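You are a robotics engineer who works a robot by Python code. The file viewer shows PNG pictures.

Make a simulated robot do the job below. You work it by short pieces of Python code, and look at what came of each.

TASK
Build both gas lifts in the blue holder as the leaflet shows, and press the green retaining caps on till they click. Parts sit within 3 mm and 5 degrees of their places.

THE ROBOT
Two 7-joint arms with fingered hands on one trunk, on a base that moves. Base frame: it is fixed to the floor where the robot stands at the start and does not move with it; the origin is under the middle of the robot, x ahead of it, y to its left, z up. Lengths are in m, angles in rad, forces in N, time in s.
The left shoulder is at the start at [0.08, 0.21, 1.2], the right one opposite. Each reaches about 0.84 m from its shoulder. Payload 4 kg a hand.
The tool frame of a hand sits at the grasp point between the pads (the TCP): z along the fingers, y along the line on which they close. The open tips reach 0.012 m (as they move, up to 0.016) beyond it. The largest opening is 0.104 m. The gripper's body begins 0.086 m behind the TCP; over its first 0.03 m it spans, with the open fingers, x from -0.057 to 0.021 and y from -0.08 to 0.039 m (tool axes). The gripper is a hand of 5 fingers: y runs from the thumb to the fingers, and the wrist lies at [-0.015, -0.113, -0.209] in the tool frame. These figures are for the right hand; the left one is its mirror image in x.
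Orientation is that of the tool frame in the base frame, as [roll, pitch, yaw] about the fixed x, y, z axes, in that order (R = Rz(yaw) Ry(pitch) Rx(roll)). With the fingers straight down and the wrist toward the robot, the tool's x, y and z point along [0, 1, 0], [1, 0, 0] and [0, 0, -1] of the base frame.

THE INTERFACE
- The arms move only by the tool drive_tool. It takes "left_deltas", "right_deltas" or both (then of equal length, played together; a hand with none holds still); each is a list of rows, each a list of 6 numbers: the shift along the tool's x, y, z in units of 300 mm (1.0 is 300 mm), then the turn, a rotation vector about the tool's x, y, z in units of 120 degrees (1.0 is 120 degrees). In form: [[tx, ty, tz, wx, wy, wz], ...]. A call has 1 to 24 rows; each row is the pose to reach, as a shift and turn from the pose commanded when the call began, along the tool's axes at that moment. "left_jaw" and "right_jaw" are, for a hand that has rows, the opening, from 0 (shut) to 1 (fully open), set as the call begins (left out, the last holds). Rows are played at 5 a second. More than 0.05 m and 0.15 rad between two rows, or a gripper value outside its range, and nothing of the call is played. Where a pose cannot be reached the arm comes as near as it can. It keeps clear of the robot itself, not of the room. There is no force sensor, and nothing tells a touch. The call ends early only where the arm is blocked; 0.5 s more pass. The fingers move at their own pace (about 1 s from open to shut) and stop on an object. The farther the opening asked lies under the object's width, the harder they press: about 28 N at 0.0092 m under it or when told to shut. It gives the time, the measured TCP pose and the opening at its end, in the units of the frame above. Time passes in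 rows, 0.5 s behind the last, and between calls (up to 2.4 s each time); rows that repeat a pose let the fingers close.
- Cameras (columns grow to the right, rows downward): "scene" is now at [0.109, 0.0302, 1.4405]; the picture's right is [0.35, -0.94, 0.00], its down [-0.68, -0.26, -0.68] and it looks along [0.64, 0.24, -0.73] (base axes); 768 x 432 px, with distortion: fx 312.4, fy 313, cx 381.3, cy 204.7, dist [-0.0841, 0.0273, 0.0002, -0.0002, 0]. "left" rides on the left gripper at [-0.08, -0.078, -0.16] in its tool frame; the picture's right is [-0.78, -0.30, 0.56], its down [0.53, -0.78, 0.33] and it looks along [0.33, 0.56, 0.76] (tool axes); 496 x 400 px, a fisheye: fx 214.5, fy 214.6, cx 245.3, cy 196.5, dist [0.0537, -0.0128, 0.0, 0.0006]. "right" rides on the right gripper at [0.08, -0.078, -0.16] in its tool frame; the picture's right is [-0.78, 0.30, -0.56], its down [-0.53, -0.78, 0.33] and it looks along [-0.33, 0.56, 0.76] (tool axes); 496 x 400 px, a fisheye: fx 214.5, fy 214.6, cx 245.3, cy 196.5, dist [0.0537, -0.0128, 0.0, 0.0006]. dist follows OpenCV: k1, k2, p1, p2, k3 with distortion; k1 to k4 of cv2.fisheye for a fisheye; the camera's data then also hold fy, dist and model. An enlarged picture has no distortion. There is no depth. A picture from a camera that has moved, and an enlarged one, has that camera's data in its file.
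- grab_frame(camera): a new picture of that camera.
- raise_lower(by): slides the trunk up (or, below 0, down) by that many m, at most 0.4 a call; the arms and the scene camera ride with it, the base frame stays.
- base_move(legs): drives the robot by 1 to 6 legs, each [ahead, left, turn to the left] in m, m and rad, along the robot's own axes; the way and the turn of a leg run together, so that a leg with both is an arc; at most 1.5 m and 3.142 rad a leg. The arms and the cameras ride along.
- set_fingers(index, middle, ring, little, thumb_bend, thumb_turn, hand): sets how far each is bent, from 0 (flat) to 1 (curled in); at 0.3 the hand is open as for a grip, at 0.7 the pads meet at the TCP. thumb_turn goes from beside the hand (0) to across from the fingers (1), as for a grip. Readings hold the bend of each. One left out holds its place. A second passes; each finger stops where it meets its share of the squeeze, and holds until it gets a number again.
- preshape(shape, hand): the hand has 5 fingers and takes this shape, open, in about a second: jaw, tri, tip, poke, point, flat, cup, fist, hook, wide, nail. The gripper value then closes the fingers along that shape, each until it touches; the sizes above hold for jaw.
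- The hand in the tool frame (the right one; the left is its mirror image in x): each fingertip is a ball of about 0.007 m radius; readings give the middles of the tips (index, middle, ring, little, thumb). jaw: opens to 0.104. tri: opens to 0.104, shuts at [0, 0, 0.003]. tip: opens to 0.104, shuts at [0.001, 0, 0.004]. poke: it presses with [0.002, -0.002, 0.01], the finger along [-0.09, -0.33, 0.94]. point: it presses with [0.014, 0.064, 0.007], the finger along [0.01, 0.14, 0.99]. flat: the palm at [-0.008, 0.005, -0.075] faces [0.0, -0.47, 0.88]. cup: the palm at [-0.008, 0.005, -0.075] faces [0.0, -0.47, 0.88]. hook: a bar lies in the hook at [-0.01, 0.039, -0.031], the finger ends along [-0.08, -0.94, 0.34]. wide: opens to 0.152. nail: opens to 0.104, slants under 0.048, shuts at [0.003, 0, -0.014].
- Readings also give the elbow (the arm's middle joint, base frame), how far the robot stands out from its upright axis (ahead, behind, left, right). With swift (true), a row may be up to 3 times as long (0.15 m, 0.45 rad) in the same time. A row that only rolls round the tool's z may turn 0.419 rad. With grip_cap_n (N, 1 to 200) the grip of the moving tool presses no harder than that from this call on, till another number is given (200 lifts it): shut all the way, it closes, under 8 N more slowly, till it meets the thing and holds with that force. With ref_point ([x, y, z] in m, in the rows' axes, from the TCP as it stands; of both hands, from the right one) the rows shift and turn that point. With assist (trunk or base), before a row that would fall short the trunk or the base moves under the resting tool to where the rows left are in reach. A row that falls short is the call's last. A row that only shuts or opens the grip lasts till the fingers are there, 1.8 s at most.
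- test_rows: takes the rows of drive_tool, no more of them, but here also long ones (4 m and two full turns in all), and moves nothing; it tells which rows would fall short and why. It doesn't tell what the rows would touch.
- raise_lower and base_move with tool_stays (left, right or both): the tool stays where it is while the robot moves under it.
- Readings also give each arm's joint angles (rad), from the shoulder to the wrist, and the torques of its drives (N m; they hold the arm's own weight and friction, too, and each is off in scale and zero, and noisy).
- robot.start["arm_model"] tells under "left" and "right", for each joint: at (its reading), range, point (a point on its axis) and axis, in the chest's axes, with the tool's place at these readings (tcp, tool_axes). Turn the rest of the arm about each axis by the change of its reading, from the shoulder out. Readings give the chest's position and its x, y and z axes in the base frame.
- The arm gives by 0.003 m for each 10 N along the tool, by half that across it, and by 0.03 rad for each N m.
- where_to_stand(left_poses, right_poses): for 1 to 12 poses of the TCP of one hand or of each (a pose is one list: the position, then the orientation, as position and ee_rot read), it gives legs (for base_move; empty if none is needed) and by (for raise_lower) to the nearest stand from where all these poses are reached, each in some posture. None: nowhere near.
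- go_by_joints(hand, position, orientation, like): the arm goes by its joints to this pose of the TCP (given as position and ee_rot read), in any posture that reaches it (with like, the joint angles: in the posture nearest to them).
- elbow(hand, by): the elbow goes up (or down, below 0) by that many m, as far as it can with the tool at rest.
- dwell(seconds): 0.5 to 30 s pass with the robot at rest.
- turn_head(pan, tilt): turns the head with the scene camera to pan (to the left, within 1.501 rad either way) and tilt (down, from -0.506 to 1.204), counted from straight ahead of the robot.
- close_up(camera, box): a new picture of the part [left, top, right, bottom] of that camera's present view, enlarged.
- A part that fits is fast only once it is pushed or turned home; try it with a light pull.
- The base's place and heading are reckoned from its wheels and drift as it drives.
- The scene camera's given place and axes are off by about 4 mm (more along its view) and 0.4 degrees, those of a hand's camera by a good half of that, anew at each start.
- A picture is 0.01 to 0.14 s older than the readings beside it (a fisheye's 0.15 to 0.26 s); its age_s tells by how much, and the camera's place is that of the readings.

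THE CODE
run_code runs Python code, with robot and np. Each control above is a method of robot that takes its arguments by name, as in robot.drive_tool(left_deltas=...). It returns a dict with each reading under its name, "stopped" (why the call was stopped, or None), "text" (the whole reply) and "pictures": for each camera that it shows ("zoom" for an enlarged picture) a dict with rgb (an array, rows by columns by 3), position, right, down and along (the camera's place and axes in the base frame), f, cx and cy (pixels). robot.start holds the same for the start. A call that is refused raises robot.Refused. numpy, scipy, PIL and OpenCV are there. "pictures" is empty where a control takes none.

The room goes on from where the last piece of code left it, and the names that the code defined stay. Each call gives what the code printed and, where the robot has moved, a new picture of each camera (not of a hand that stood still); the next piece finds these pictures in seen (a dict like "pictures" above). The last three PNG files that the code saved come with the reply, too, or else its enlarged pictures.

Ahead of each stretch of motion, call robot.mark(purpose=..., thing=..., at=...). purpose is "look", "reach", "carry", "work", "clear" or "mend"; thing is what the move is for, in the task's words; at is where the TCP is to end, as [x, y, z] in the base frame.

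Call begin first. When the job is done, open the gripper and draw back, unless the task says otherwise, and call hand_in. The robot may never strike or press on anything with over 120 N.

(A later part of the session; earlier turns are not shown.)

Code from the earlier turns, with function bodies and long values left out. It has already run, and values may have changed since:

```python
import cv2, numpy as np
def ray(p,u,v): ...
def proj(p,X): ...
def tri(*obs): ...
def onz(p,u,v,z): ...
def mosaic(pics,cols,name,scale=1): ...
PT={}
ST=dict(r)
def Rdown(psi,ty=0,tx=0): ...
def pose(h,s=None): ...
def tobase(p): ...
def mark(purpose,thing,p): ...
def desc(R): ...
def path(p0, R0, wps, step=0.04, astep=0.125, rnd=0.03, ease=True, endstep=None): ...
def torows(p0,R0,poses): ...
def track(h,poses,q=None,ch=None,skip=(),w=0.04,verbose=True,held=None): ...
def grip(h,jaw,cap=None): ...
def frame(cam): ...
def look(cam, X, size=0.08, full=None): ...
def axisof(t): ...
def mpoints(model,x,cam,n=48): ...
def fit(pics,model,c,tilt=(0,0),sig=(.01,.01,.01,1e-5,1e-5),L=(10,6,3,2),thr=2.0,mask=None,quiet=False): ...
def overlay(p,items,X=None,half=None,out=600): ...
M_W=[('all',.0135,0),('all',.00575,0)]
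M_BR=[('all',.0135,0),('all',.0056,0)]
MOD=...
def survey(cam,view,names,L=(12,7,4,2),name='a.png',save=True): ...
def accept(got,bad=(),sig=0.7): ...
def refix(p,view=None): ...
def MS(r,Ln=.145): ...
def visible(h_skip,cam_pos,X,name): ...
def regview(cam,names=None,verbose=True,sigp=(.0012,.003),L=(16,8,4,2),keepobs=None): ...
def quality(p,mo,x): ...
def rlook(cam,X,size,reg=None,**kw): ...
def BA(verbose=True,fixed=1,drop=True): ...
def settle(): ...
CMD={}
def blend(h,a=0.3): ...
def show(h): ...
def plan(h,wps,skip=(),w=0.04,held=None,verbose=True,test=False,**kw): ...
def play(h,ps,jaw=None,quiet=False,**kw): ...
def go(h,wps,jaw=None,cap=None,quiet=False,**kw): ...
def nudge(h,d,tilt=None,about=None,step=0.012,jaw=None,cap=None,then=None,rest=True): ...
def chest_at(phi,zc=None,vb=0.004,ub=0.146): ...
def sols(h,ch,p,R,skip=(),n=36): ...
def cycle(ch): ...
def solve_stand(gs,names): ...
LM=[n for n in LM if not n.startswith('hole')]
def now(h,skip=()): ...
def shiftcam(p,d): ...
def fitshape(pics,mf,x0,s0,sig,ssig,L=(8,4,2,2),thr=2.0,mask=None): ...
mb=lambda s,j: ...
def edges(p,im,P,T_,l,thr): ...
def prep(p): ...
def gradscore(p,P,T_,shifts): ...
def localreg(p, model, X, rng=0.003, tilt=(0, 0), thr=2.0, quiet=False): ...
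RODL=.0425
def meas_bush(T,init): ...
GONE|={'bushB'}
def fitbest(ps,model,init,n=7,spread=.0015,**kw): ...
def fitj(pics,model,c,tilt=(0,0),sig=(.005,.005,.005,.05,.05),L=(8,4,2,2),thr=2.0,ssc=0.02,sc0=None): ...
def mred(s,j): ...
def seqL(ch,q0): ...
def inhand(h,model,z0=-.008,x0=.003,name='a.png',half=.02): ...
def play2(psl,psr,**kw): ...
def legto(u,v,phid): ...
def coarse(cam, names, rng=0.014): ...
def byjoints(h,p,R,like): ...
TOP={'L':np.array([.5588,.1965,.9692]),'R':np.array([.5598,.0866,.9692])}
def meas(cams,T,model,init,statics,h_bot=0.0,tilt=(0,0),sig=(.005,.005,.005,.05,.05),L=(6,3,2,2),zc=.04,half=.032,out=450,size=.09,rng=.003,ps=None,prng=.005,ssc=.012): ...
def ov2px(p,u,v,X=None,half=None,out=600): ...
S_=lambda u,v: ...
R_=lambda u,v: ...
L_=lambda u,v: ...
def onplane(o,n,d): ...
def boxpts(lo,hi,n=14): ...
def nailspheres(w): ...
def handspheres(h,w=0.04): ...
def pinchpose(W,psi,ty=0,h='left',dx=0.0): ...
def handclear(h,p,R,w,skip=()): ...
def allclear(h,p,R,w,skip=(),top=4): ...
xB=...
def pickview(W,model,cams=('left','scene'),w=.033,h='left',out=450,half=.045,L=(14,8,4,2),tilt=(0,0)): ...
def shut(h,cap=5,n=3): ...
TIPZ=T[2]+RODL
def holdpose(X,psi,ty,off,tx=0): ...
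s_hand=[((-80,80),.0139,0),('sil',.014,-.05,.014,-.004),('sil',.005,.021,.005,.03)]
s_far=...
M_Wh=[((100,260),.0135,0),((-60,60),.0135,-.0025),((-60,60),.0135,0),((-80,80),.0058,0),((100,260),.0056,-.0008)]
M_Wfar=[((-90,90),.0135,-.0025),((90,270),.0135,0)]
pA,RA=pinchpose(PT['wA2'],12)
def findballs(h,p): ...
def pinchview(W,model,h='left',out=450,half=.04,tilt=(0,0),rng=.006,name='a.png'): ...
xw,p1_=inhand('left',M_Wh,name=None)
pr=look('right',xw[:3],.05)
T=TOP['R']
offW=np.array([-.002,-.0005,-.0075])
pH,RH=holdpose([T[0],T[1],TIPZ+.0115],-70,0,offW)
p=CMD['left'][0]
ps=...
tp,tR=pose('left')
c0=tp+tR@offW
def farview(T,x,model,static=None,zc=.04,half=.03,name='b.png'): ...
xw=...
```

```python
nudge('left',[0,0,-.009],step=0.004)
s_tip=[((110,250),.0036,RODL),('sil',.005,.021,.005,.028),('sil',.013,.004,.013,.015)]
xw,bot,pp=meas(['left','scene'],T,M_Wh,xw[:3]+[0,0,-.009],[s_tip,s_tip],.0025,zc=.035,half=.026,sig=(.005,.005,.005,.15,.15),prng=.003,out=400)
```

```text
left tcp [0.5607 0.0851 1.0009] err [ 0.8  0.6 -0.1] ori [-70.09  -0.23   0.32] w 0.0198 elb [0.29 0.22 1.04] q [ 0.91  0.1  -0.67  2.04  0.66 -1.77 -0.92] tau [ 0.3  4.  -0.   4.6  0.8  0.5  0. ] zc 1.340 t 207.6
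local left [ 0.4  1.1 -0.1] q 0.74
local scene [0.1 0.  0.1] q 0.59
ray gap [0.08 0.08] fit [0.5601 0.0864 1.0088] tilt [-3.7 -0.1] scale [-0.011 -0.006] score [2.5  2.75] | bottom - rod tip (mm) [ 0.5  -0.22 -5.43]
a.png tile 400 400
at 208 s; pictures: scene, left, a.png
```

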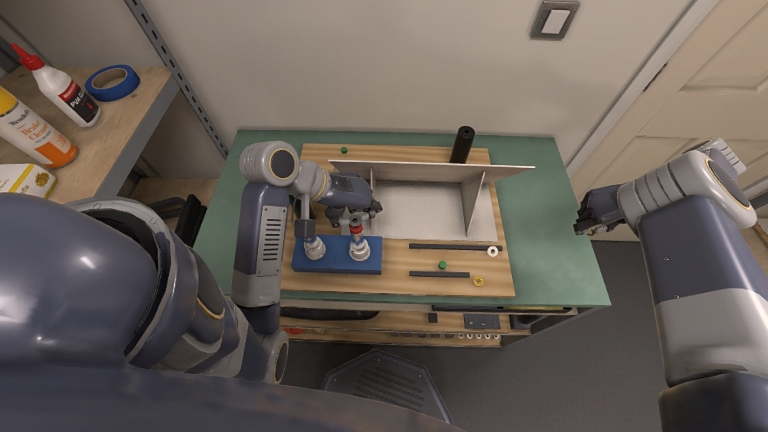

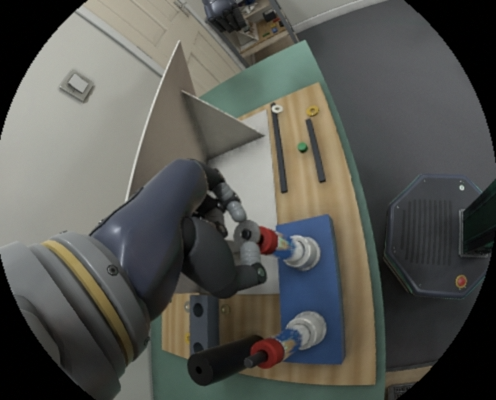

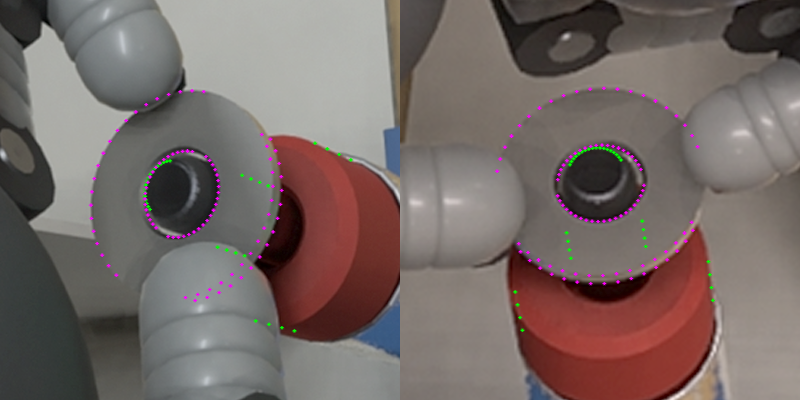

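```python
nudge('left',[-.0003,0,-.010],step=0.006,rest=False)
mark("clear","washer",[*T[:2],1.05])
grip('left',0.31)
RB=Rdown(-90,27);nB=-RB[:,2];print(nB,axisof(xB[3:5]))
pB=PT['wB']+nB*.005-RB@np.array([-.002,0,-.014]);print(pB,allclear('left',pB,RB,.033))
mark("reach","washer",pB)
ps=plan('left',[([T[0],T[1],1.05],None),([.53,-.06,1.03],Rdown(-85,12)),(pB+nB*.10+[0,.02,0],RB),(pB+nB*.022,None)],w=.033,test=True,skip=())
o=track('left',path(*ps[-1],[(pB,None)]),q=track('left',ps,verbose=False)[-1][4],skip=tuple(GONE),w=.033)
```

```text
left tcp [0.5613 0.085  0.9895] err [ 1.7  0.5 -1.5] ori [-69.97  -0.23   0.38] w 0.0198 elb [0.28 0.22 1.04] q [ 0.91  0.07 -0.67  2.02  0.64 -1.75 -0.96] tau [-0.1  3.  -0.3  4.7  0.7  0.5 -0. ] zc 1.340 t 208.6
left tcp [0.5612 0.0848 0.9896] err [ 1.5  0.3 -1.4] ori [-70.09  -0.34   0.32] w 0.0319 elb [0.28 0.22 1.04] q [ 0.91  0.07 -0.67  2.02  0.64 -1.75 -0.96] tau [0.4 3.6 0.1 4.9 0.8 0.4 0. ] zc 1.340 t 209.9
[[-0.0019, 0.0227, -0.0142], [0.0092, -0.0047, -0.0485], [0.0258, -0.0055, -0.0584], [0.037, -0.0088, -0.0639], [-0.0024, -0.0234, -0.015]]
[-0.454 -0.     0.891] [-0.4527  0.0052  0.8916]
[ 0.5932 -0.2551  0.8155] rail2 0.2#38 foot 25.6#38 butR 38.3#42 rail1 48.6#46
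rows 15 maxerr 0.0001 arm 0.062 liftR hand 0.005 liftR held 9.000 None end q [-0.19  0.58 -1.03  0.97  0.17 -0.59 -0.23] elbow [0.431 0.145 1.084]
every row is in reach
rows 1 maxerr 0.0000 arm 0.057 liftR hand 0.000 rail2 held 9.000 None end q [-0.22  0.6  -1.03  0.87  0.19 -0.51 -0.23] elbow [0.434 0.138 1.087]
at 210 s; pictures: scene, left
```

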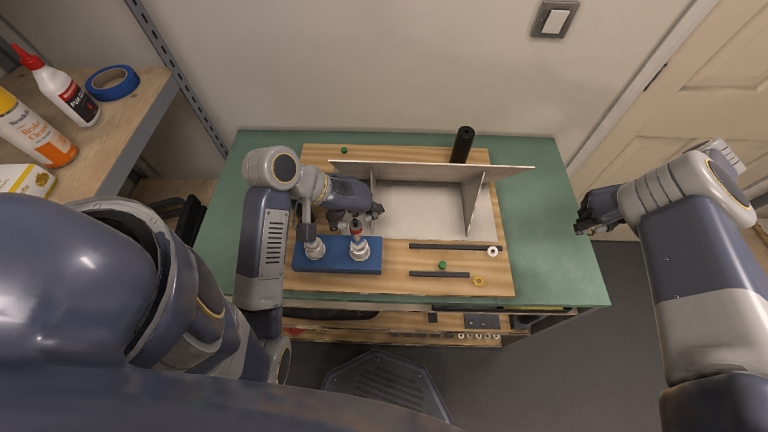

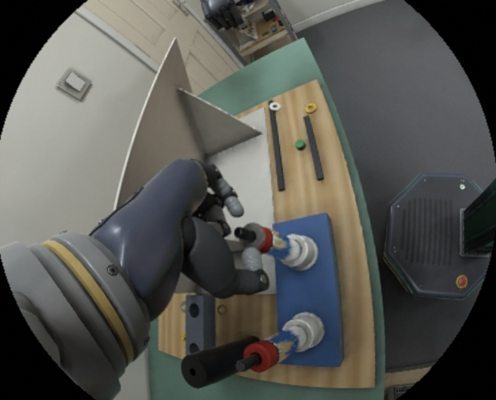

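```python
play('left',ps);settle();blend('left',.3);now('left')
def balls3d(h,pics):
    L=[findballs(h,p) for p in pics];out=[]
    for k in range(2): out.append(tri(*[(p,*proj(p,l[0][k])[0]) for p,l in zip(pics,L)]))
    return out,L
tB=tuple(xB[3:5])
def viewB():
    tp,tR=pose('left');ims=[];pics=[]
    for cam in ('left','scene','right'):
        p=localreg(look(cam,(PT['wB']+tp)/2,.10),M_W,PT['wB'],rng=.006,tilt=tB);pics.append(p)
    # the hand view's own shift also applies to where the readings put the tips
    out,L=balls3d('left',pics[:2])
    M=(out[0][0]+out[1][0])/2;print('gaps',np.round(out[0][1]*1000,1),np.round(out[1][1]*1000,1),'washer - ball middle in tool axes',np.round(tR.T@(PT['wB']-M)*1000,1))
    mosaic([overlay(p,[(M_W,[*PT['wB'],*tB]),(None,L[j][2] if j<2 else np.array([out[0][0],out[1][0]]))],(PT['wB']+M)/2,.04,out=450) for j,p in enumerate(pics)],3,'a.png');return tR.T@(PT['wB']-M)
d=viewB()
```

```text
left tcp [ 0.5844 -0.2553  0.8374] err [ 1.1 -0.2  2.3] ori [-90.06  26.81  -0.18] w 0.0323 elb [0.43 0.15 1.08] q [-0.18  0.56 -1.01  1.    0.16 -0.61 -0.24] tau [ 1.2 10.6  2.1  5.2 -0.1  1.  -0. ] zc 1.339 t 213.3
arm clearance now 0.063 liftR
local left [-0.  -0.3  0.1] q 0.75
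local scene [-6.2 -1.7 -2.2] q 0.24
local right [3.8 1.  1.9] q 0.40
gaps [2. 2.] [0.7 0.7] washer - ball middle in tool axes [-3.2  0.7 26.1]
a.png tile 450 450
at 214 s; pictures: scene, left, a.png
```

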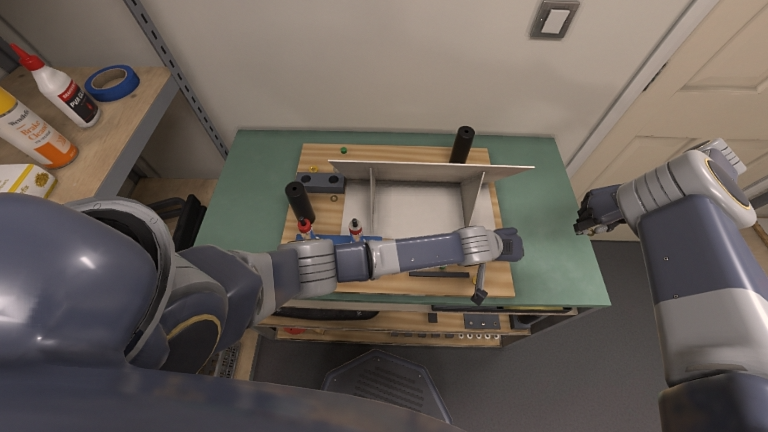

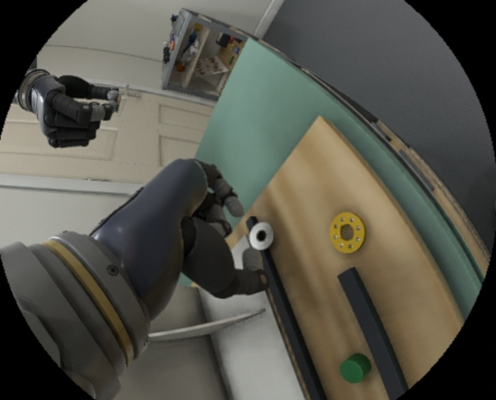

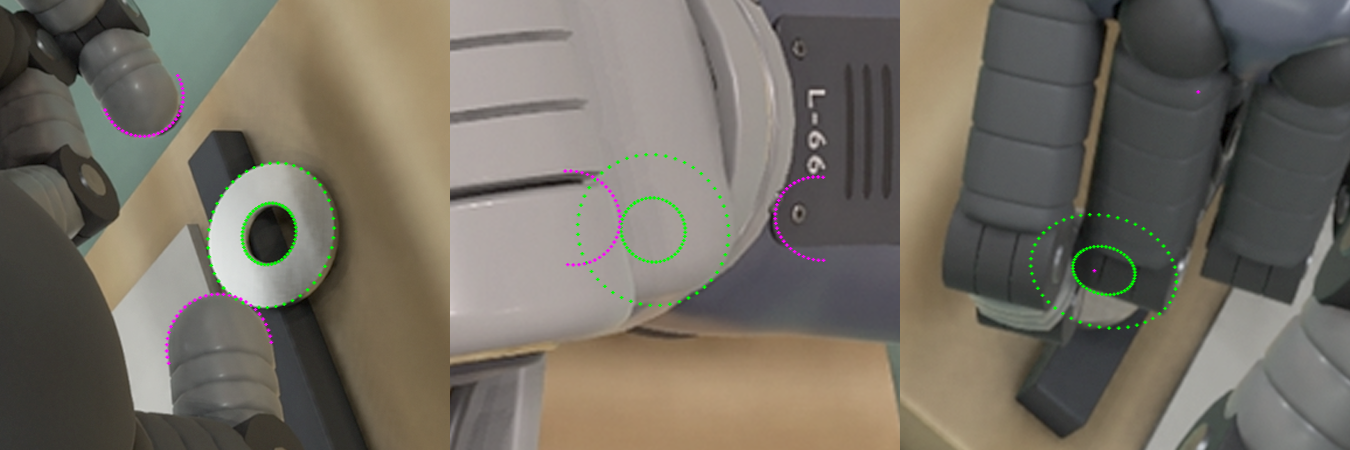

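```python
def camaxes(p): return np.stack([p['right'],p['down'],p['along']],1)
def mono(p,model,c,tilt,st=.1):
    q=localreg(p,model,c,rng=.005,tilt=tilt,quiet=True);c2=np.array(c)+(p['position']-q['position'])
    x,s,P=fitj([p],model,c2,tilt=tilt,sig=(.02,.02,.02,st,st),L=(5,3,2,2),ssc=1e-5)
    return camaxes(p).T@(x[:3]-p['position']),x,s,P[0]
ref,xx,s_,P_=mono(p1_,M_Wh,onz(p1_,248,248,.827),(0,0));print('ref',ref*1000,np.degrees(xx[3:5]),s_)
ref2,xx2,s_,P2_=mono(pp[0],M_Wh,xw[:3],xw[3:5]);print('ref2',ref2*1000,np.degrees(xx2[3:5]),s_)
tp,tR=pose('left');pl=look('left',PT['wB'],.07);cur,x3,s_,P3_=mono(pl,M_Wh,PT['wB'],tB,.02);print('cur',cur*1000,s_,x3[:3],PT['wB'])
print('move in tool axes',tR.T@camaxes(pl)@(cur-ref)*1000,tR.T@camaxes(pl)@(cur-ref2)*1000)
MOD['wB']=M_W
f,v=regview('left',['brA','capA'])
print('by readings: washer - ball middle',tR.T@(PT['wB']-(tp+tR@np.array(ST['left_fingertips'])[[0,4]].mean(0)))*1000)
mosaic([overlay(p1_,[(None,P_)],xx[:3],.02,out=350),overlay(pp[0],[(None,P2_)],xx2[:3],.02,out=350),overlay(pl,[(None,P3_)],x3[:3],.02,out=350)],3,'a.png')
```

```text
ref [  1.0133  34.7327 195.1646] [-0.0902 -4.2821] [np.float64(2.5034914924217992)]
ref2 [  0.7502  34.2716 192.2702] [-4.6785 -0.3897] [np.float64(2.4922256958586964)]
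cur [ 15.6049  38.5047 207.5113] [np.float64(3.278609415998705)] [ 0.589  -0.2564  0.8213] [ 0.5874 -0.2551  0.8227]
move in tool axes [-5.2169 -0.3185 18.7688] [-4.2103  0.861  21.2699]
left reg [0. 0. 0. 0. 0. 0.] 
by readings: washer - ball middle [-1.3023  0.4977 28.7063]
a.png tile 350 350
at 214 s; pictures: a.png
```

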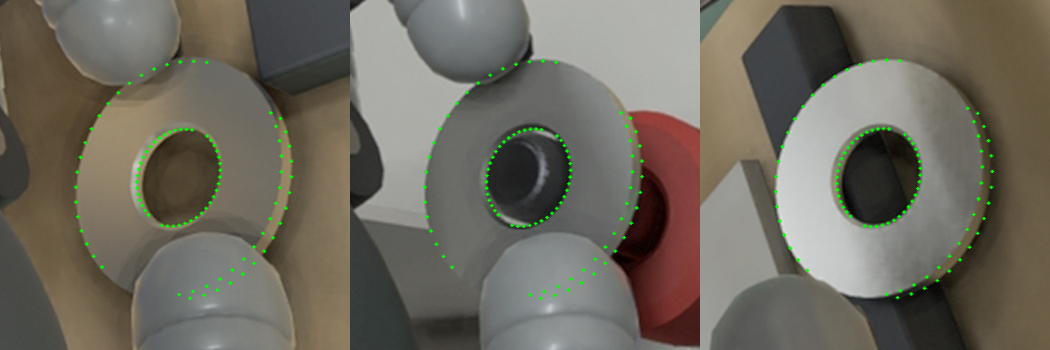

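```python
nudge('left',RB@np.array([-.0014,.0003,.020]),step=0.008)
def relB():
    tp,tR=pose('left');p=look('left',PT['wB'],.08);q=localreg(p,M_W,PT['wB'],rng=.005,tilt=tB,quiet=True)
    B,tips,pts=findballs('left',p);dz=(PT['wB']-tips.mean(0))@tR[:,2]
    o,r_=ray(p,*proj(q,PT['wB'])[0]);M=B.mean(0);X=o+r_*((M-o)@tR[:,2]+dz)/(r_@tR[:,2])
    print('by readings',np.round(tR.T@(PT['wB']-tips.mean(0))*1000,1),'by picture',np.round(tR.T@(X-M)*1000,1),'mono',np.round(tR.T@camaxes(p)@(mono(p,M_Wh,PT['wB'],tB,.02)[0]-(ref+ref2)/2)*1000,1))
    pr=look('right',PT['wB'],.06)
    mosaic([overlay(p,[(M_W,[*X,*tB]),(None,pts)],PT['wB'],.035,out=450),overlay(pr,[],PT['wB'],.035,out=450)],2,'a.png')
relB()
```

```text
left tcp [ 0.5907 -0.2559  0.8172] err [-0.6 -0.5  0. ] ori [-90.    26.81  -0.28] w 0.0323 elb [0.43 0.14 1.08] q [-0.22  0.58 -1.    0.9   0.17 -0.52 -0.24] tau [ 0.6 10.9  1.8  5.2 -0.1  0.9 -0.1] zc 1.339 t 215.6
by readings [ 1.6 -0.4  8.2] by picture [2.1 2.5 8.2] mono [-1.5  0.4 -1.7]
a.png tile 450 450
at 216 s; pictures: scene, left, a.png
```

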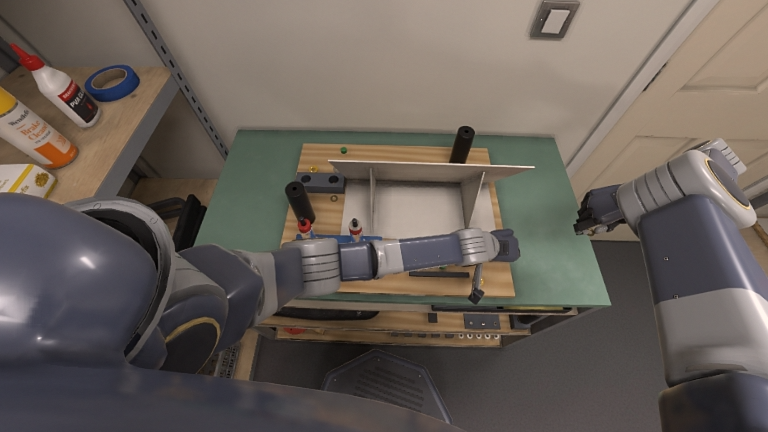

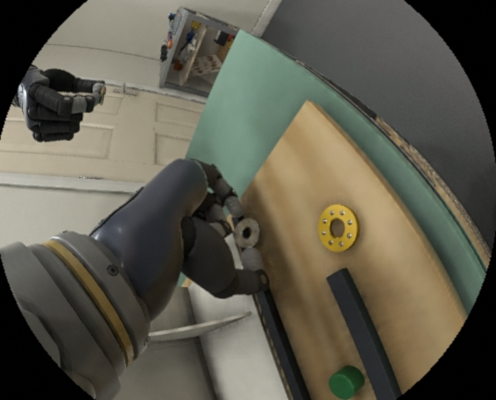

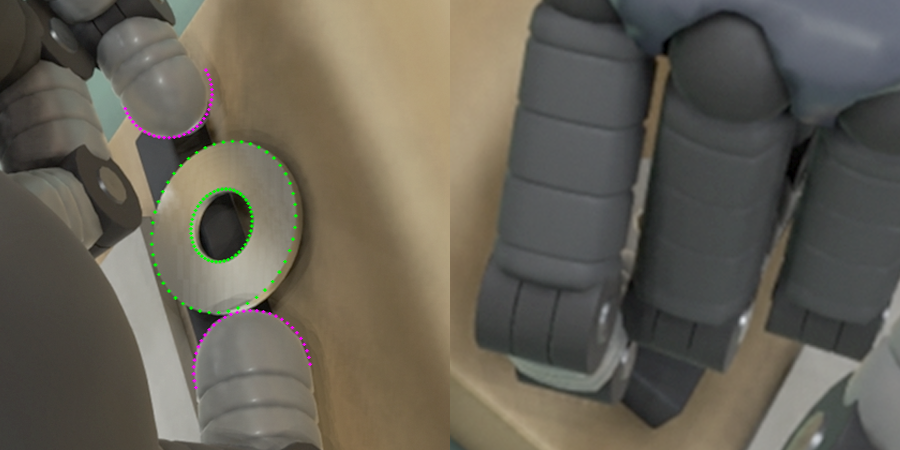

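```python
nudge('left',RB@np.array([.0015,.0008,.0032]),rest=False);print(np.array(ST['left_fingertips'])[[0,4]].ravel())
mark("carry","washer",[*TOP['L'][:2],1.0])
shut('left');settle();p0_=look('left',PT['wB'],.07)
nudge('left',nB*.012,step=0.006);print(np.array(ST['left_fingertips'])[[0,4]].ravel())
tp,tR=pose('left');p1b=look('left',tp+tR@offW,.07);x_=mono(p1b,M_Wh,tp+tR@offW,tB,.2);print('vs last grip',tR.T@camaxes(p1b)@(x_[0]-(ref+ref2)/2)*1000,'axis in tool',tR.T@axisof(x_[1][3:5]),x_[2])
mosaic([overlay(p0_,[],PT['wB'],.022,out=450),overlay(p1b,[],x_[1][:3],.022,out=450)],2,'a.png')
```

```text
left tcp [ 0.5937 -0.2545  0.8143] err [-0.4  1.7 -0.7] ori [-90.    26.81  -0.28] w 0.0323 elb [0.43 0.14 1.08] q [-0.22  0.58 -1.01  0.88  0.18 -0.52 -0.24] tau [ 0.4 11.4  1.9  4.3 -0.1  0.9 -0.1] zc 1.339 t 216.0
[-0.0019  0.0227 -0.0142 -0.0024 -0.0234 -0.015 ]
left tcp [ 0.5949 -0.2555  0.8155] err [0.8 0.7 0.5] ori [-90.06  26.81  -0.28] w 0.021 elb [0.43 0.14 1.09] q [-0.22  0.58 -1.01  0.88  0.18 -0.52 -0.25] tau [ 1.4 10.8  2.   4.2 -0.1  0.9 -0. ] zc 1.341 t 217.7
[-0.0026  0.0168 -0.0141 -0.003  -0.0192 -0.0152]
left tcp [ 0.5885 -0.2566  0.8259] err [-0.2 -0.4  0.2] ori [-89.94  26.93  -0.28] w 0.0205 elb [0.43 0.14 1.08] q [-0.2   0.57 -1.    0.94  0.16 -0.56 -0.24] tau [ 0.3 11.   2.3  5.4 -0.1  0.9  0. ] zc 1.339 t 219.6
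[-0.0021  0.0171 -0.0132 -0.0033 -0.0188 -0.0148]
vs last grip [-3.4437 -1.0907 -2.1824] axis in tool [ 0.0152  0.0035 -0.9999] [np.float64(2.419749364403743)]
a.png tile 450 450
at 220 s; pictures: scene, left, a.png
```

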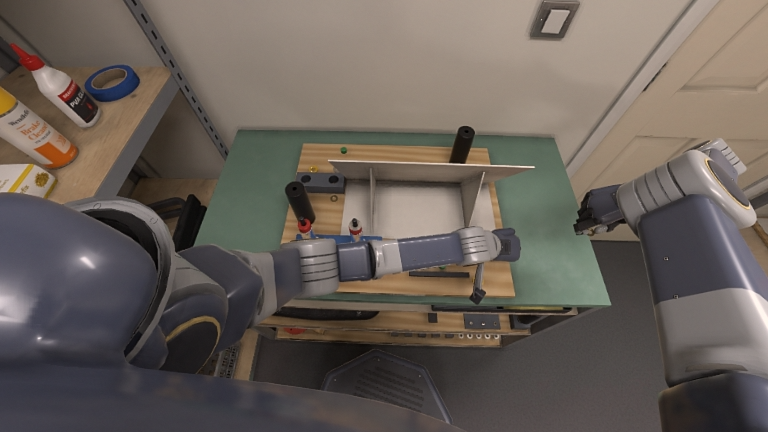

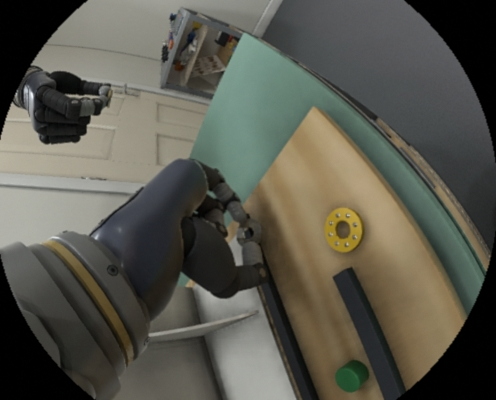

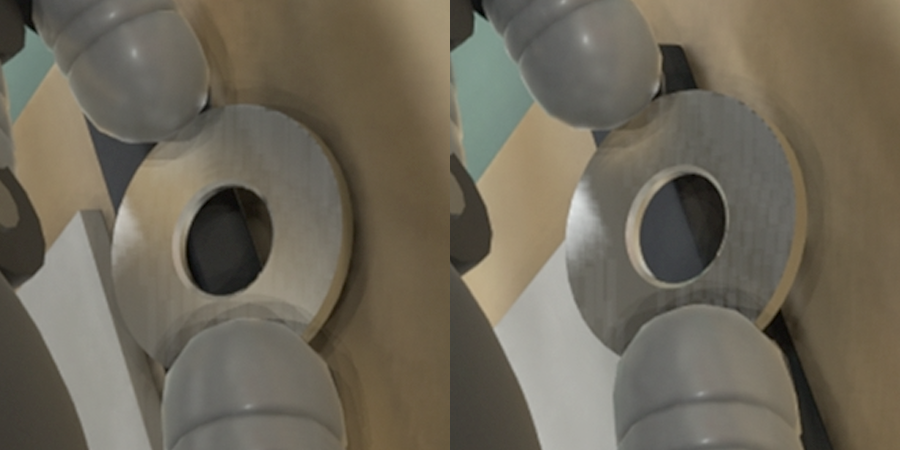

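```python
ps=plan('left',[(CMD['left'][0]+nB*.03,None),([.545,-.13,.885],Rdown(-70))],w=.022,step=0.025,astep=.09)
play('left',ps);settle();now('left')
tp,tR=pose('left');p2b=look('left',tp+tR@offW,.07);x2_=mono(p2b,M_Wh,tp+tR@offW,(0,0),.2)
def campx(p,X): 
    c=camaxes(p).T@(X-p['position']);return c[:2]/c[2]*193
print('image place now/before (mm)',campx(p2b,x2_[1][:3]),campx(p1b,x_[1][:3]),'axis',tR.T@axisof(x2_[1][3:5]))
mosaic([overlay(p2b,[],x2_[1][:3],.022,out=400)],1,'a.png')
```

```text
rows 10 maxerr 0.0000 arm 0.059 liftR hand 0.023 rail2 held 9.000 None end q [ 0.31  0.22 -0.91  1.54  0.39 -1.06 -0.37] elbow [0.339 0.216 1.044]
left tcp [ 0.5441 -0.1313  0.8849] err [-0.9 -1.3 -0.1] ori [-70.03   0.34  -0.15] w 0.0199 elb [0.33 0.22 1.04] q [ 0.31  0.21 -0.93  1.55  0.38 -1.05 -0.36] tau [0.1 6.2 0.8 5.4 0.3 0.7 0. ] zc 1.340 t 221.9
arm clearance now 0.062 liftR
image place now/before (mm) [ 2.8761 33.4772] [ 2.7062 33.2393] axis [-0.0281  0.0427 -0.9987]
a.png tile 400 400
at 222 s; pictures: scene, left, a.png
```

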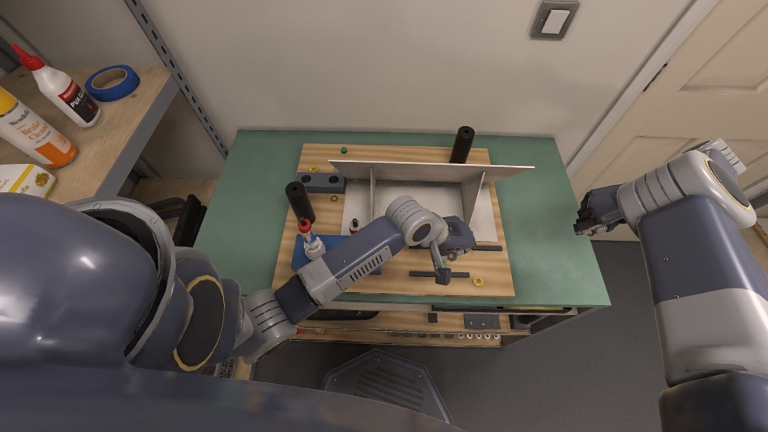

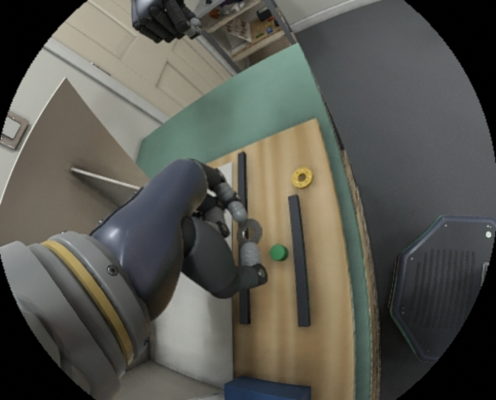

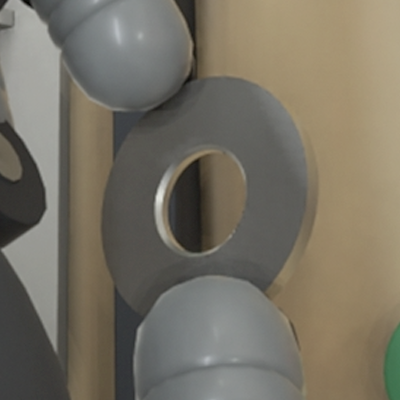

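```python
T=TOP['L'];pH=np.array([T[0]+.0015,T[1]-.0014,1.0145]);RH=Rdown(-70)
ps=plan('left',[([.53,-.05,1.03],None),([.545,.08,1.052],None),(pH+[0,-.008,.035],RH),(pH,None)],w=.022,step=0.03,astep=0.1)
play('left',ps);settle();blend('left',.3)
tp,tR=pose('left');c0=tp+tR@offW
s_rod=[('sil',.005,.021,.005,.031),((-70,70),.013,.0165),('sil',.013,.004,.013,.015),('sil',.014,-.05,.014,-.004)]
xw,bot,pp=meas(['left','scene'],T,M_Wh,c0,[s_rod,s_rod],.0025,zc=.04,sig=(.005,.005,.005,.15,.15))
pf=farview(T,xw,M_Wfar,half=.024)
```

```text
rows 17 maxerr 0.0000 arm 0.064 liftR hand 0.007 liftL held 9.000 None end q [ 1.28  0.22 -0.66  1.98  0.87 -1.97 -1.14] elbow [0.302 0.247 1.044]
left tcp [0.5612 0.1938 1.0125] err [ 0.9 -1.3 -2. ] ori [-70.03  -0.11   0.09] w 0.0197 elb [0.3  0.24 1.04] q [ 1.24  0.2  -0.61  1.99  0.85 -1.98 -1.15] tau [ 0.2  4.9  0.4  4.   0.8  0.4 -0. ] zc 1.340 t 226.2
local left [1.4 0.3 0.6] q 0.75
local scene [-0.5  0.1 -0.2] q 0.67
ray gap [0.28 0.28] fit [0.5582 0.194  1.02  ] tilt [ 2.2 -2.7] scale [-0.036 -0.041] score [2.54 3.05] | bottom - rod tip (mm) [-0.69 -2.34  5.76]
a.png tile 450 450
local right [-0.8  0.2  0.5] q 0.68
b.png tile 400 400
at 227 s; pictures: scene, left, a.png, b.png
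```

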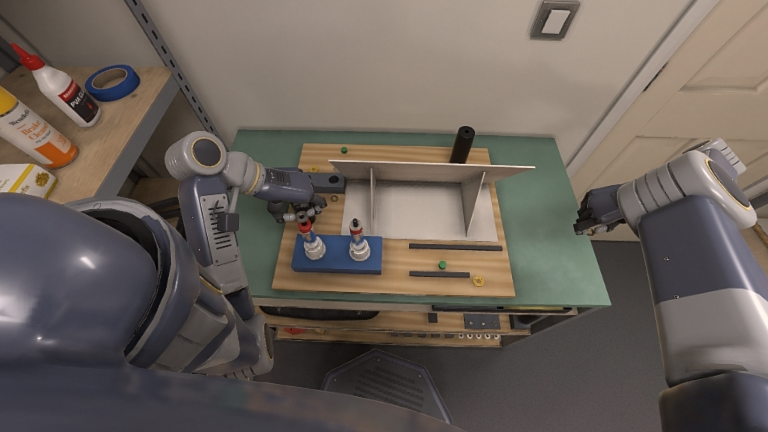

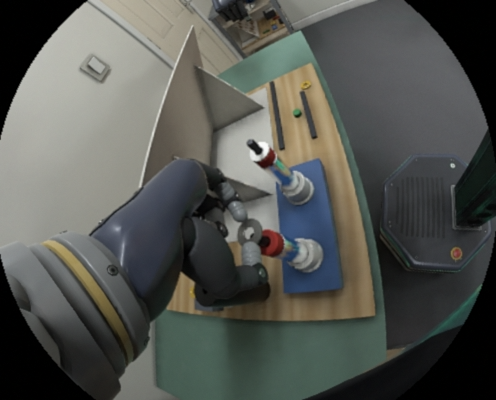

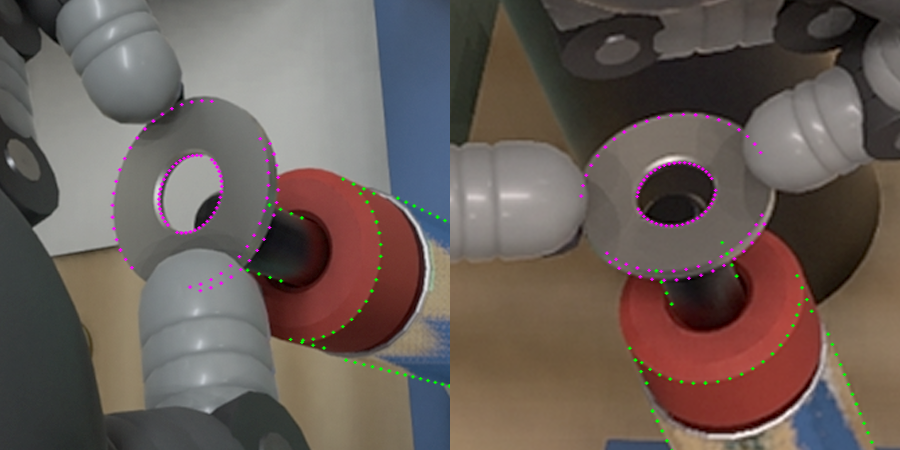

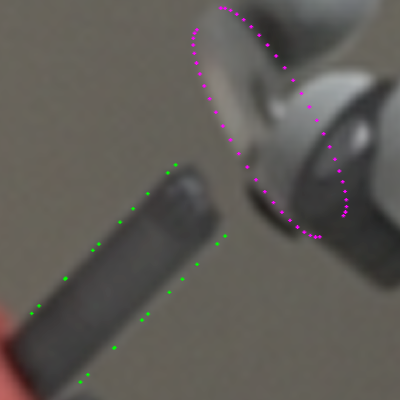

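```python
import inspect
T=TOP['L']
mark('carry','grey washer',CMD['left'][0]+[.0007,.0023,-.023])
nudge('left',[.0007,.0023,-.004])
xw,bot,ps=meas(['left','scene'],T,M_Wh,xw[:3]+[.0007,.0023,-.004],[s_rod,s_rod],.0025,tilt=xw[3:5],sig=(.005,.005,.005,.15,.15),prng=.003)
pf=farview(T,xw,M_Wfar)
```

```text
left tcp [0.562  0.1971 1.0096] err [ 0.7  0.2 -0.4] ori [-70.03  -0.11   0.09] w 0.0197 elb [0.3  0.24 1.04] q [ 1.24  0.2  -0.6   1.97  0.84 -1.98 -1.17] tau [ 0.3  4.9  0.5  4.   0.8  0.3 -0. ] zc 1.340 t 228.2
local left [0.6 0.  0.3] q 0.64
local scene [-0.5  0.1 -0.2] q 0.70
ray gap [0.16 0.16] fit [0.559  0.1973 1.0166] tilt [ 2.7 -2.7] scale [-0.037 -0.035] score [2.51 2.96] | bottom - rod tip (mm) [0.09 0.95 2.4 ]
a.png tile 450 450
local right [-0.7  0.2  0.5] q 0.71
b.png tile 400 400
at 228 s; pictures: scene, left, a.png, b.png
```

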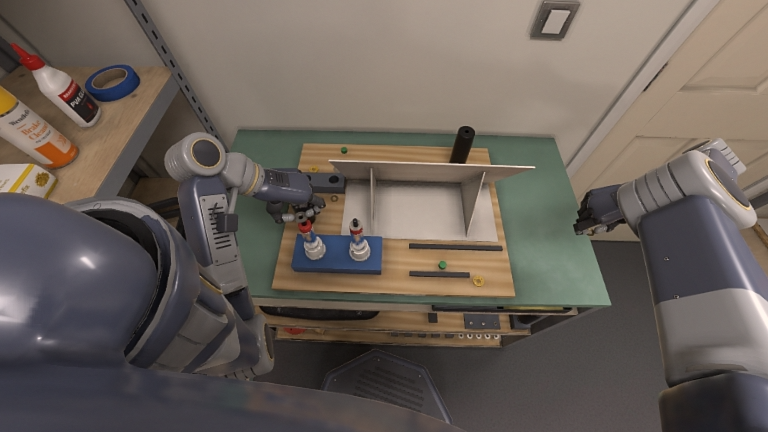

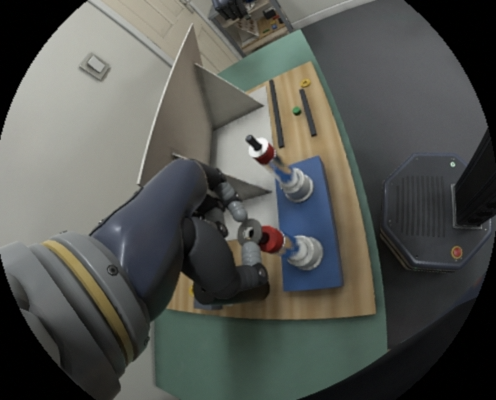

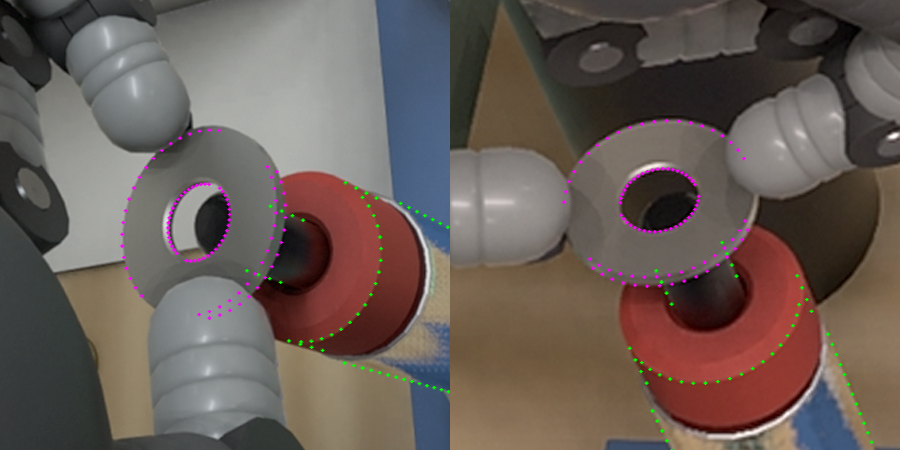

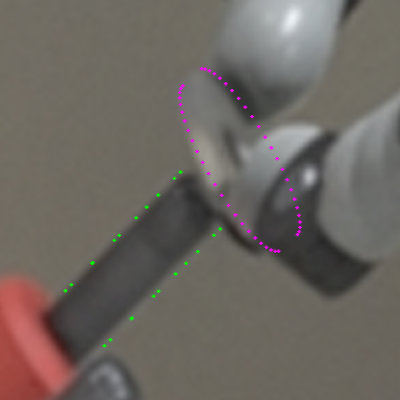

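```python
nudge('left',[0,-.0005,-.009],step=.005)
xw,bot,ps=meas(['left','scene'],T,M_Wh,xw[:3]+[0,-.0005,-.009],[s_tip,s_tip],.0025,tilt=xw[3:5],sig=(.005,.005,.005,.15,.15),prng=.003)
pf=farview(T,xw,M_Wfar)
```

```text
left tcp [0.561  0.1967 1.0004] err [-0.3  0.3 -0.6] ori [-70.03  -0.     0.09] w 0.0199 elb [0.3  0.24 1.04] q [ 1.25  0.17 -0.6   1.96  0.82 -1.96 -1.2 ] tau [ 0.3  4.9  0.3  4.   0.8  0.3 -0. ] zc 1.340 t 229.5
local left [-0.2  1.4 -0.5] q 0.68
local scene [-0.8  0.8 -0.2] q 0.68
ray gap [0.09 0.09] fit [0.5587 0.1969 1.0076] tilt [3.6 0.8] scale [-0.006 -0.01 ] score [2.09 2.72] | bottom - rod tip (mm) [-0.31  0.35 -6.55]
a.png tile 450 450
local right [-1.3  0.2  0.6] q 0.64
b.png tile 400 400
at 230 s; pictures: scene, left, a.png, b.png
```

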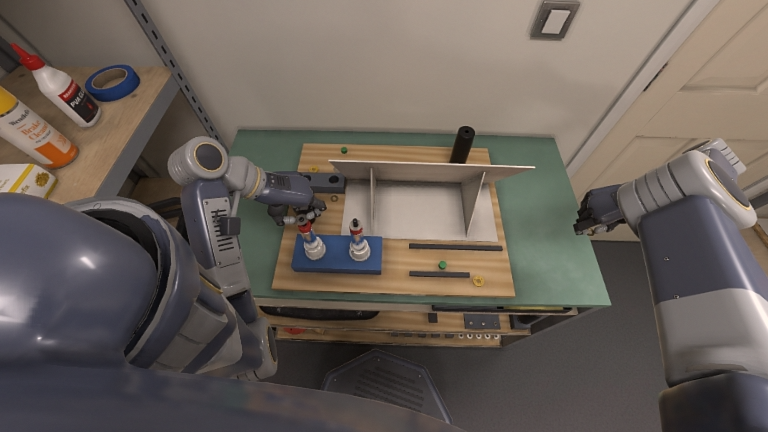

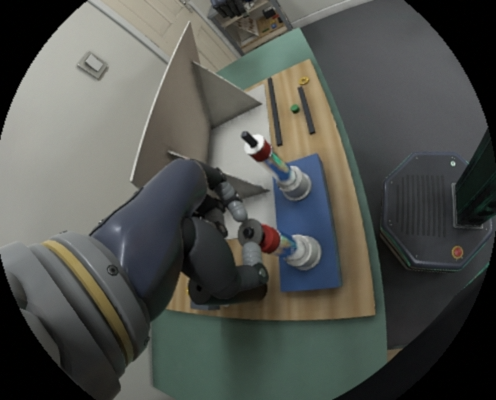

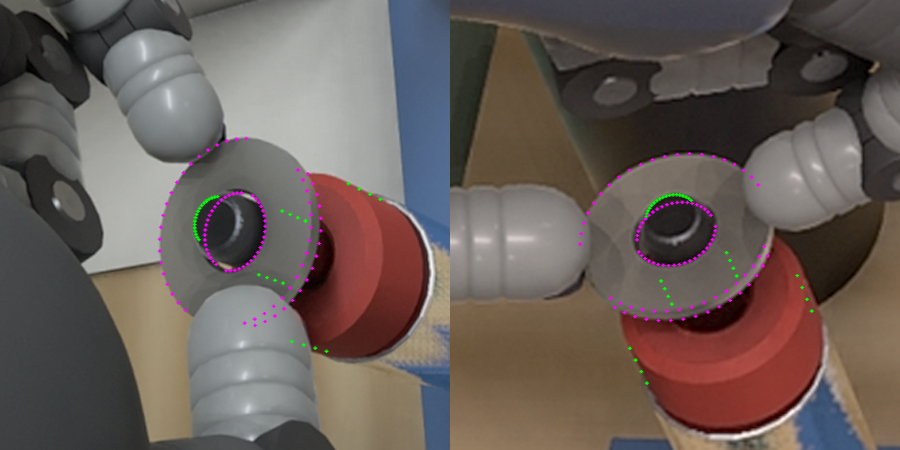

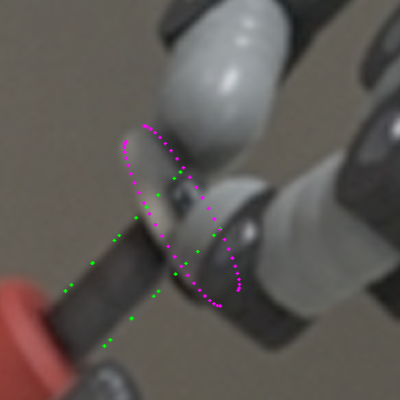

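```python
nudge('left',[0,0,-.010],step=.006,rest=False)
mark('clear','grey washer',CMD['left'][0])
grip('left',0.31)
W=np.array([.5085,-.2101,.8189])
p=rlook('scene',W,.07)
mosaic([overlay(p,[(M_BR,[*W,0,0])],W,.035,out=450),overlay(look('scene',T+[0,0,.03],.09),[],T+[0,0,.03],.035,out=450)],2,'a.png')
for psi in (-45,-60,-70,-80):
    P,R=pinchpose(W,psi);print(psi,P,allclear('left',P,R,.031))
    ps=plan('left',[(CMD['left'][0]*[1,1,0]+[0,0,1.055],None),(np.array([.53,0.0,1.055]),None),(np.array([P[0],P[1]+.01,.93]),R),(P+[0,0,.022],R)],w=.031)
```

```text
left tcp [0.5616 0.1967 0.9911] err [0.3 0.3 0.1] ori [-70.03  -0.11   0.09] w 0.02 elb [0.29 0.23 1.04] q [ 1.25  0.15 -0.6   1.95  0.8  -1.94 -1.23] tau [ 0.8  4.2  0.7  4.5  0.8  0.3 -0.1] zc 1.340 t 230.4
left tcp [0.5616 0.1968 0.9913] err [0.3 0.4 0.3] ori [-70.03  -0.     0.09] w 0.033 elb [0.29 0.23 1.04] q [ 1.25  0.15 -0.6   1.95  0.8  -1.94 -1.23] tau [0.6 4.5 0.5 4.2 0.8 0.3 0. ] zc 1.340 t 231.7
[[-0.0017, 0.0231, -0.0136], [0.0092, -0.0041, -0.0484], [0.0244, -0.0069, -0.0561], [0.0365, -0.0067, -0.0635], [-0.0025, -0.0247, -0.0154]]
scene reg [-0.  -0.2  0.  -0.1  0.2  0.4] swA:1.0 brA:0.1 brB:0.1 tubeB:0.3 capA:0.3 capB:0.6
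a.png tile 450 450
-45 [ 0.5099 -0.2087  0.8083] rail1 13.8#38 rail2 40.6#25 foot 66.8#25 butR 76.8#25
rows 17 maxerr 0.0001 arm 0.088 liftL hand 0.005 liftL held 9.000 None end q [-0.07  0.4  -1.11  1.25 -0.08 -0.93  0.78] elbow [0.393 0.178 1.061]
-60 [ 0.5102 -0.2091  0.8083] rail1 8.5#38 rail2 41.0#33 foot 65.2#33 butR 73.9#33
rows 17 maxerr 0.0001 arm 0.079 liftR hand 0.005 liftL held 9.000 None end q [ 0.02  0.4  -1.12  1.25  0.15 -0.82  0.35] elbow [0.394 0.188 1.061]
-70 [ 0.5104 -0.2094  0.8083] rail1 4.7#38 rail2 40.7#33 foot 64.8#33 butR 73.5#33
rows 17 maxerr 0.0001 arm 0.067 liftR hand 0.005 liftL held 9.000 None end q [ 0.05  0.42 -1.11  1.23  0.35 -0.79  0.05] elbow [0.401 0.19  1.063]
-80 [ 0.5105 -0.2098  0.8083] rail1 0.8#38 rail2 41.5#33 foot 65.7#33 butR 74.5#33
rows 17 maxerr 0.0001 arm 0.054 liftR hand 0.005 liftL held 9.000 None end q [ 0.06  0.46 -1.11  1.19  0.56 -0.78 -0.24] elbow [0.411 0.189 1.068]
at 232 s; pictures: scene, left, a.png
```

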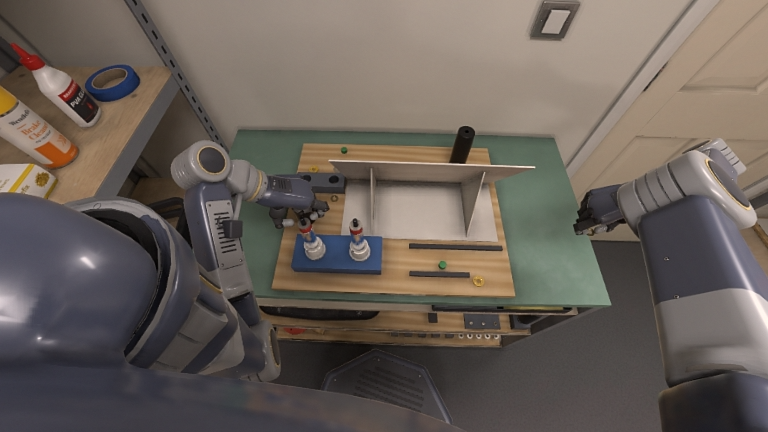

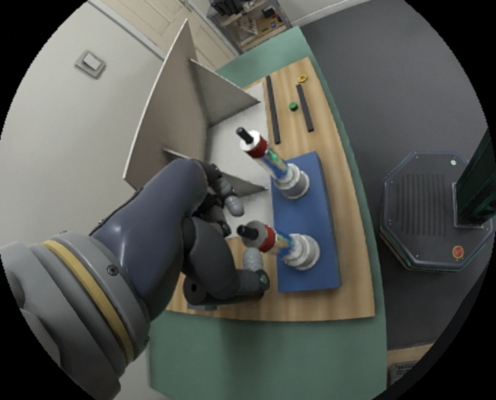

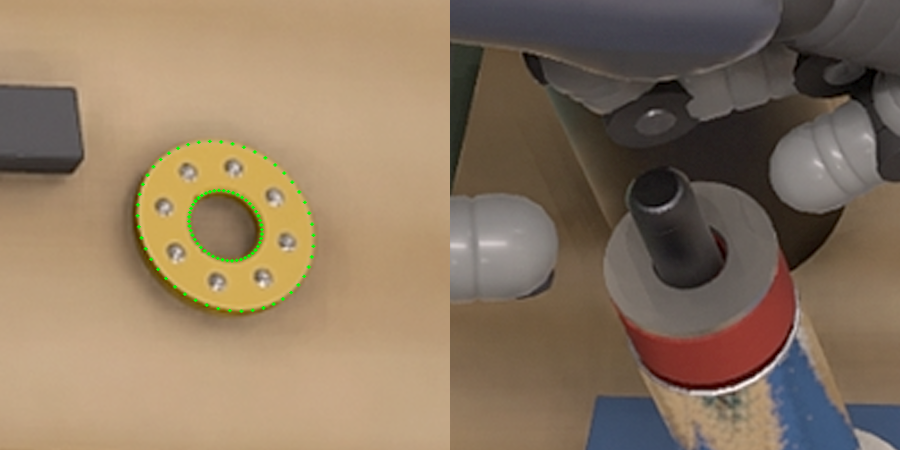

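```python
P,R=pinchpose(W,-52)
mark('clear','grey washer',CMD['left'][0]*[1,1,0]+[0,0,1.055])
ps=plan('left',[(CMD['left'][0]*[1,1,0]+[0,0,1.058],None),(np.array([.53,0.0,1.058]),None),(np.array([P[0],P[1]+.01,.93]),R),(P+[0,0,.024],R)],w=.031)
mark('reach','yellow bearing',P)
play('left',ps,jaw=.30)
settle();show('left')
d,X=pinchview(W,M_BR)
```

```text
rows 17 maxerr 0.0001 arm 0.088 liftL hand 0.005 liftL held 9.000 None end q [-0.02  0.39 -1.12  1.26  0.01 -0.88  0.58] elbow [0.393 0.184 1.06 ]
left tcp [ 0.5099 -0.2105  0.8326] err [-0.2 -1.7  0.3] ori [-52.33   0.11  -0.32] w 0.0316 elb [0.39 0.19 1.06] q [-0.04  0.38 -1.1   1.27 -0.01 -0.88  0.58] tau [ 0.8  7.3  1.7  6.2 -0.2  0.7 -0.1] zc 1.341 t 236.2
left tcp [ 0.5097 -0.2105  0.8325] err [-0.4 -1.6  0.2] ori [-52.33   0.11  -0.32] w 0.0316 elb [0.39 0.19 1.06] q [-0.04  0.38 -1.1   1.27 -0.01 -0.88  0.58] tau [ 0.2  7.5  1.6  5.4 -0.3  0.7 -0. ] zc 1.341 t 236.7
ball shifts [ 0.2 -1.5  0.9  0.8 -1.6  0.2] q 0.91 | part - ball middle, board axes [  1.2  -0.8 -27.5] tool axes [ 0.4  1.2 27.5]
a.png tile 450 450
at 237 s; pictures: scene, left, a.png
```

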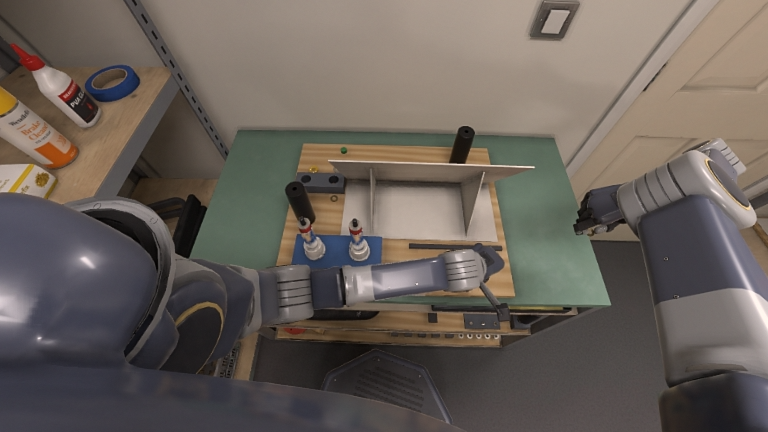

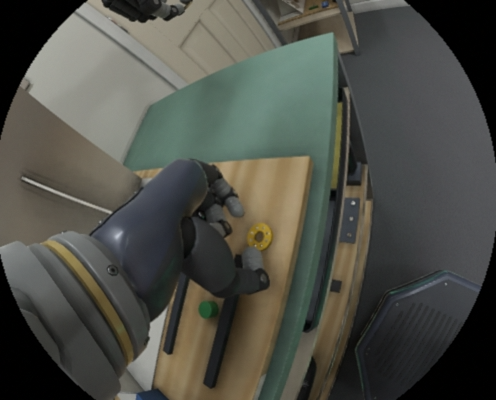

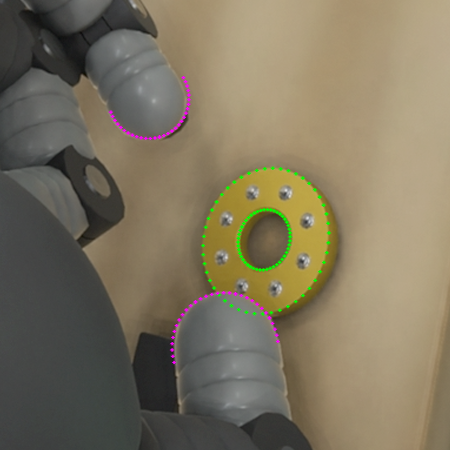

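```python
R=CMD['left'][1]
nudge('left',R@[0,.0008,0]+[0,0,.8058-CMD['left'][0][2]],step=.010)
d,X=pinchview(W,M_BR)
```

```text
left tcp [ 0.511  -0.2103  0.808 ] err [ 0.5 -0.8  2.2] ori [-52.33   0.17  -0.38] w 0.0317 elb [0.39 0.18 1.06] q [-0.05  0.39 -1.12  1.18 -0.02 -0.8   0.62] tau [ 0.8  6.8  1.3  4.3 -0.2  0.2 -0.2] zc 1.341 t 238.5
ball shifts [ 1.3 -1.6  0.5  1.5 -2.7  0.3] q 0.85 | part - ball middle, board axes [-0.9 -0.2 -3.3] tool axes [-0.9 -0.4  3.3]
a.png tile 450 450
at 239 s; pictures: scene, left, a.png
```

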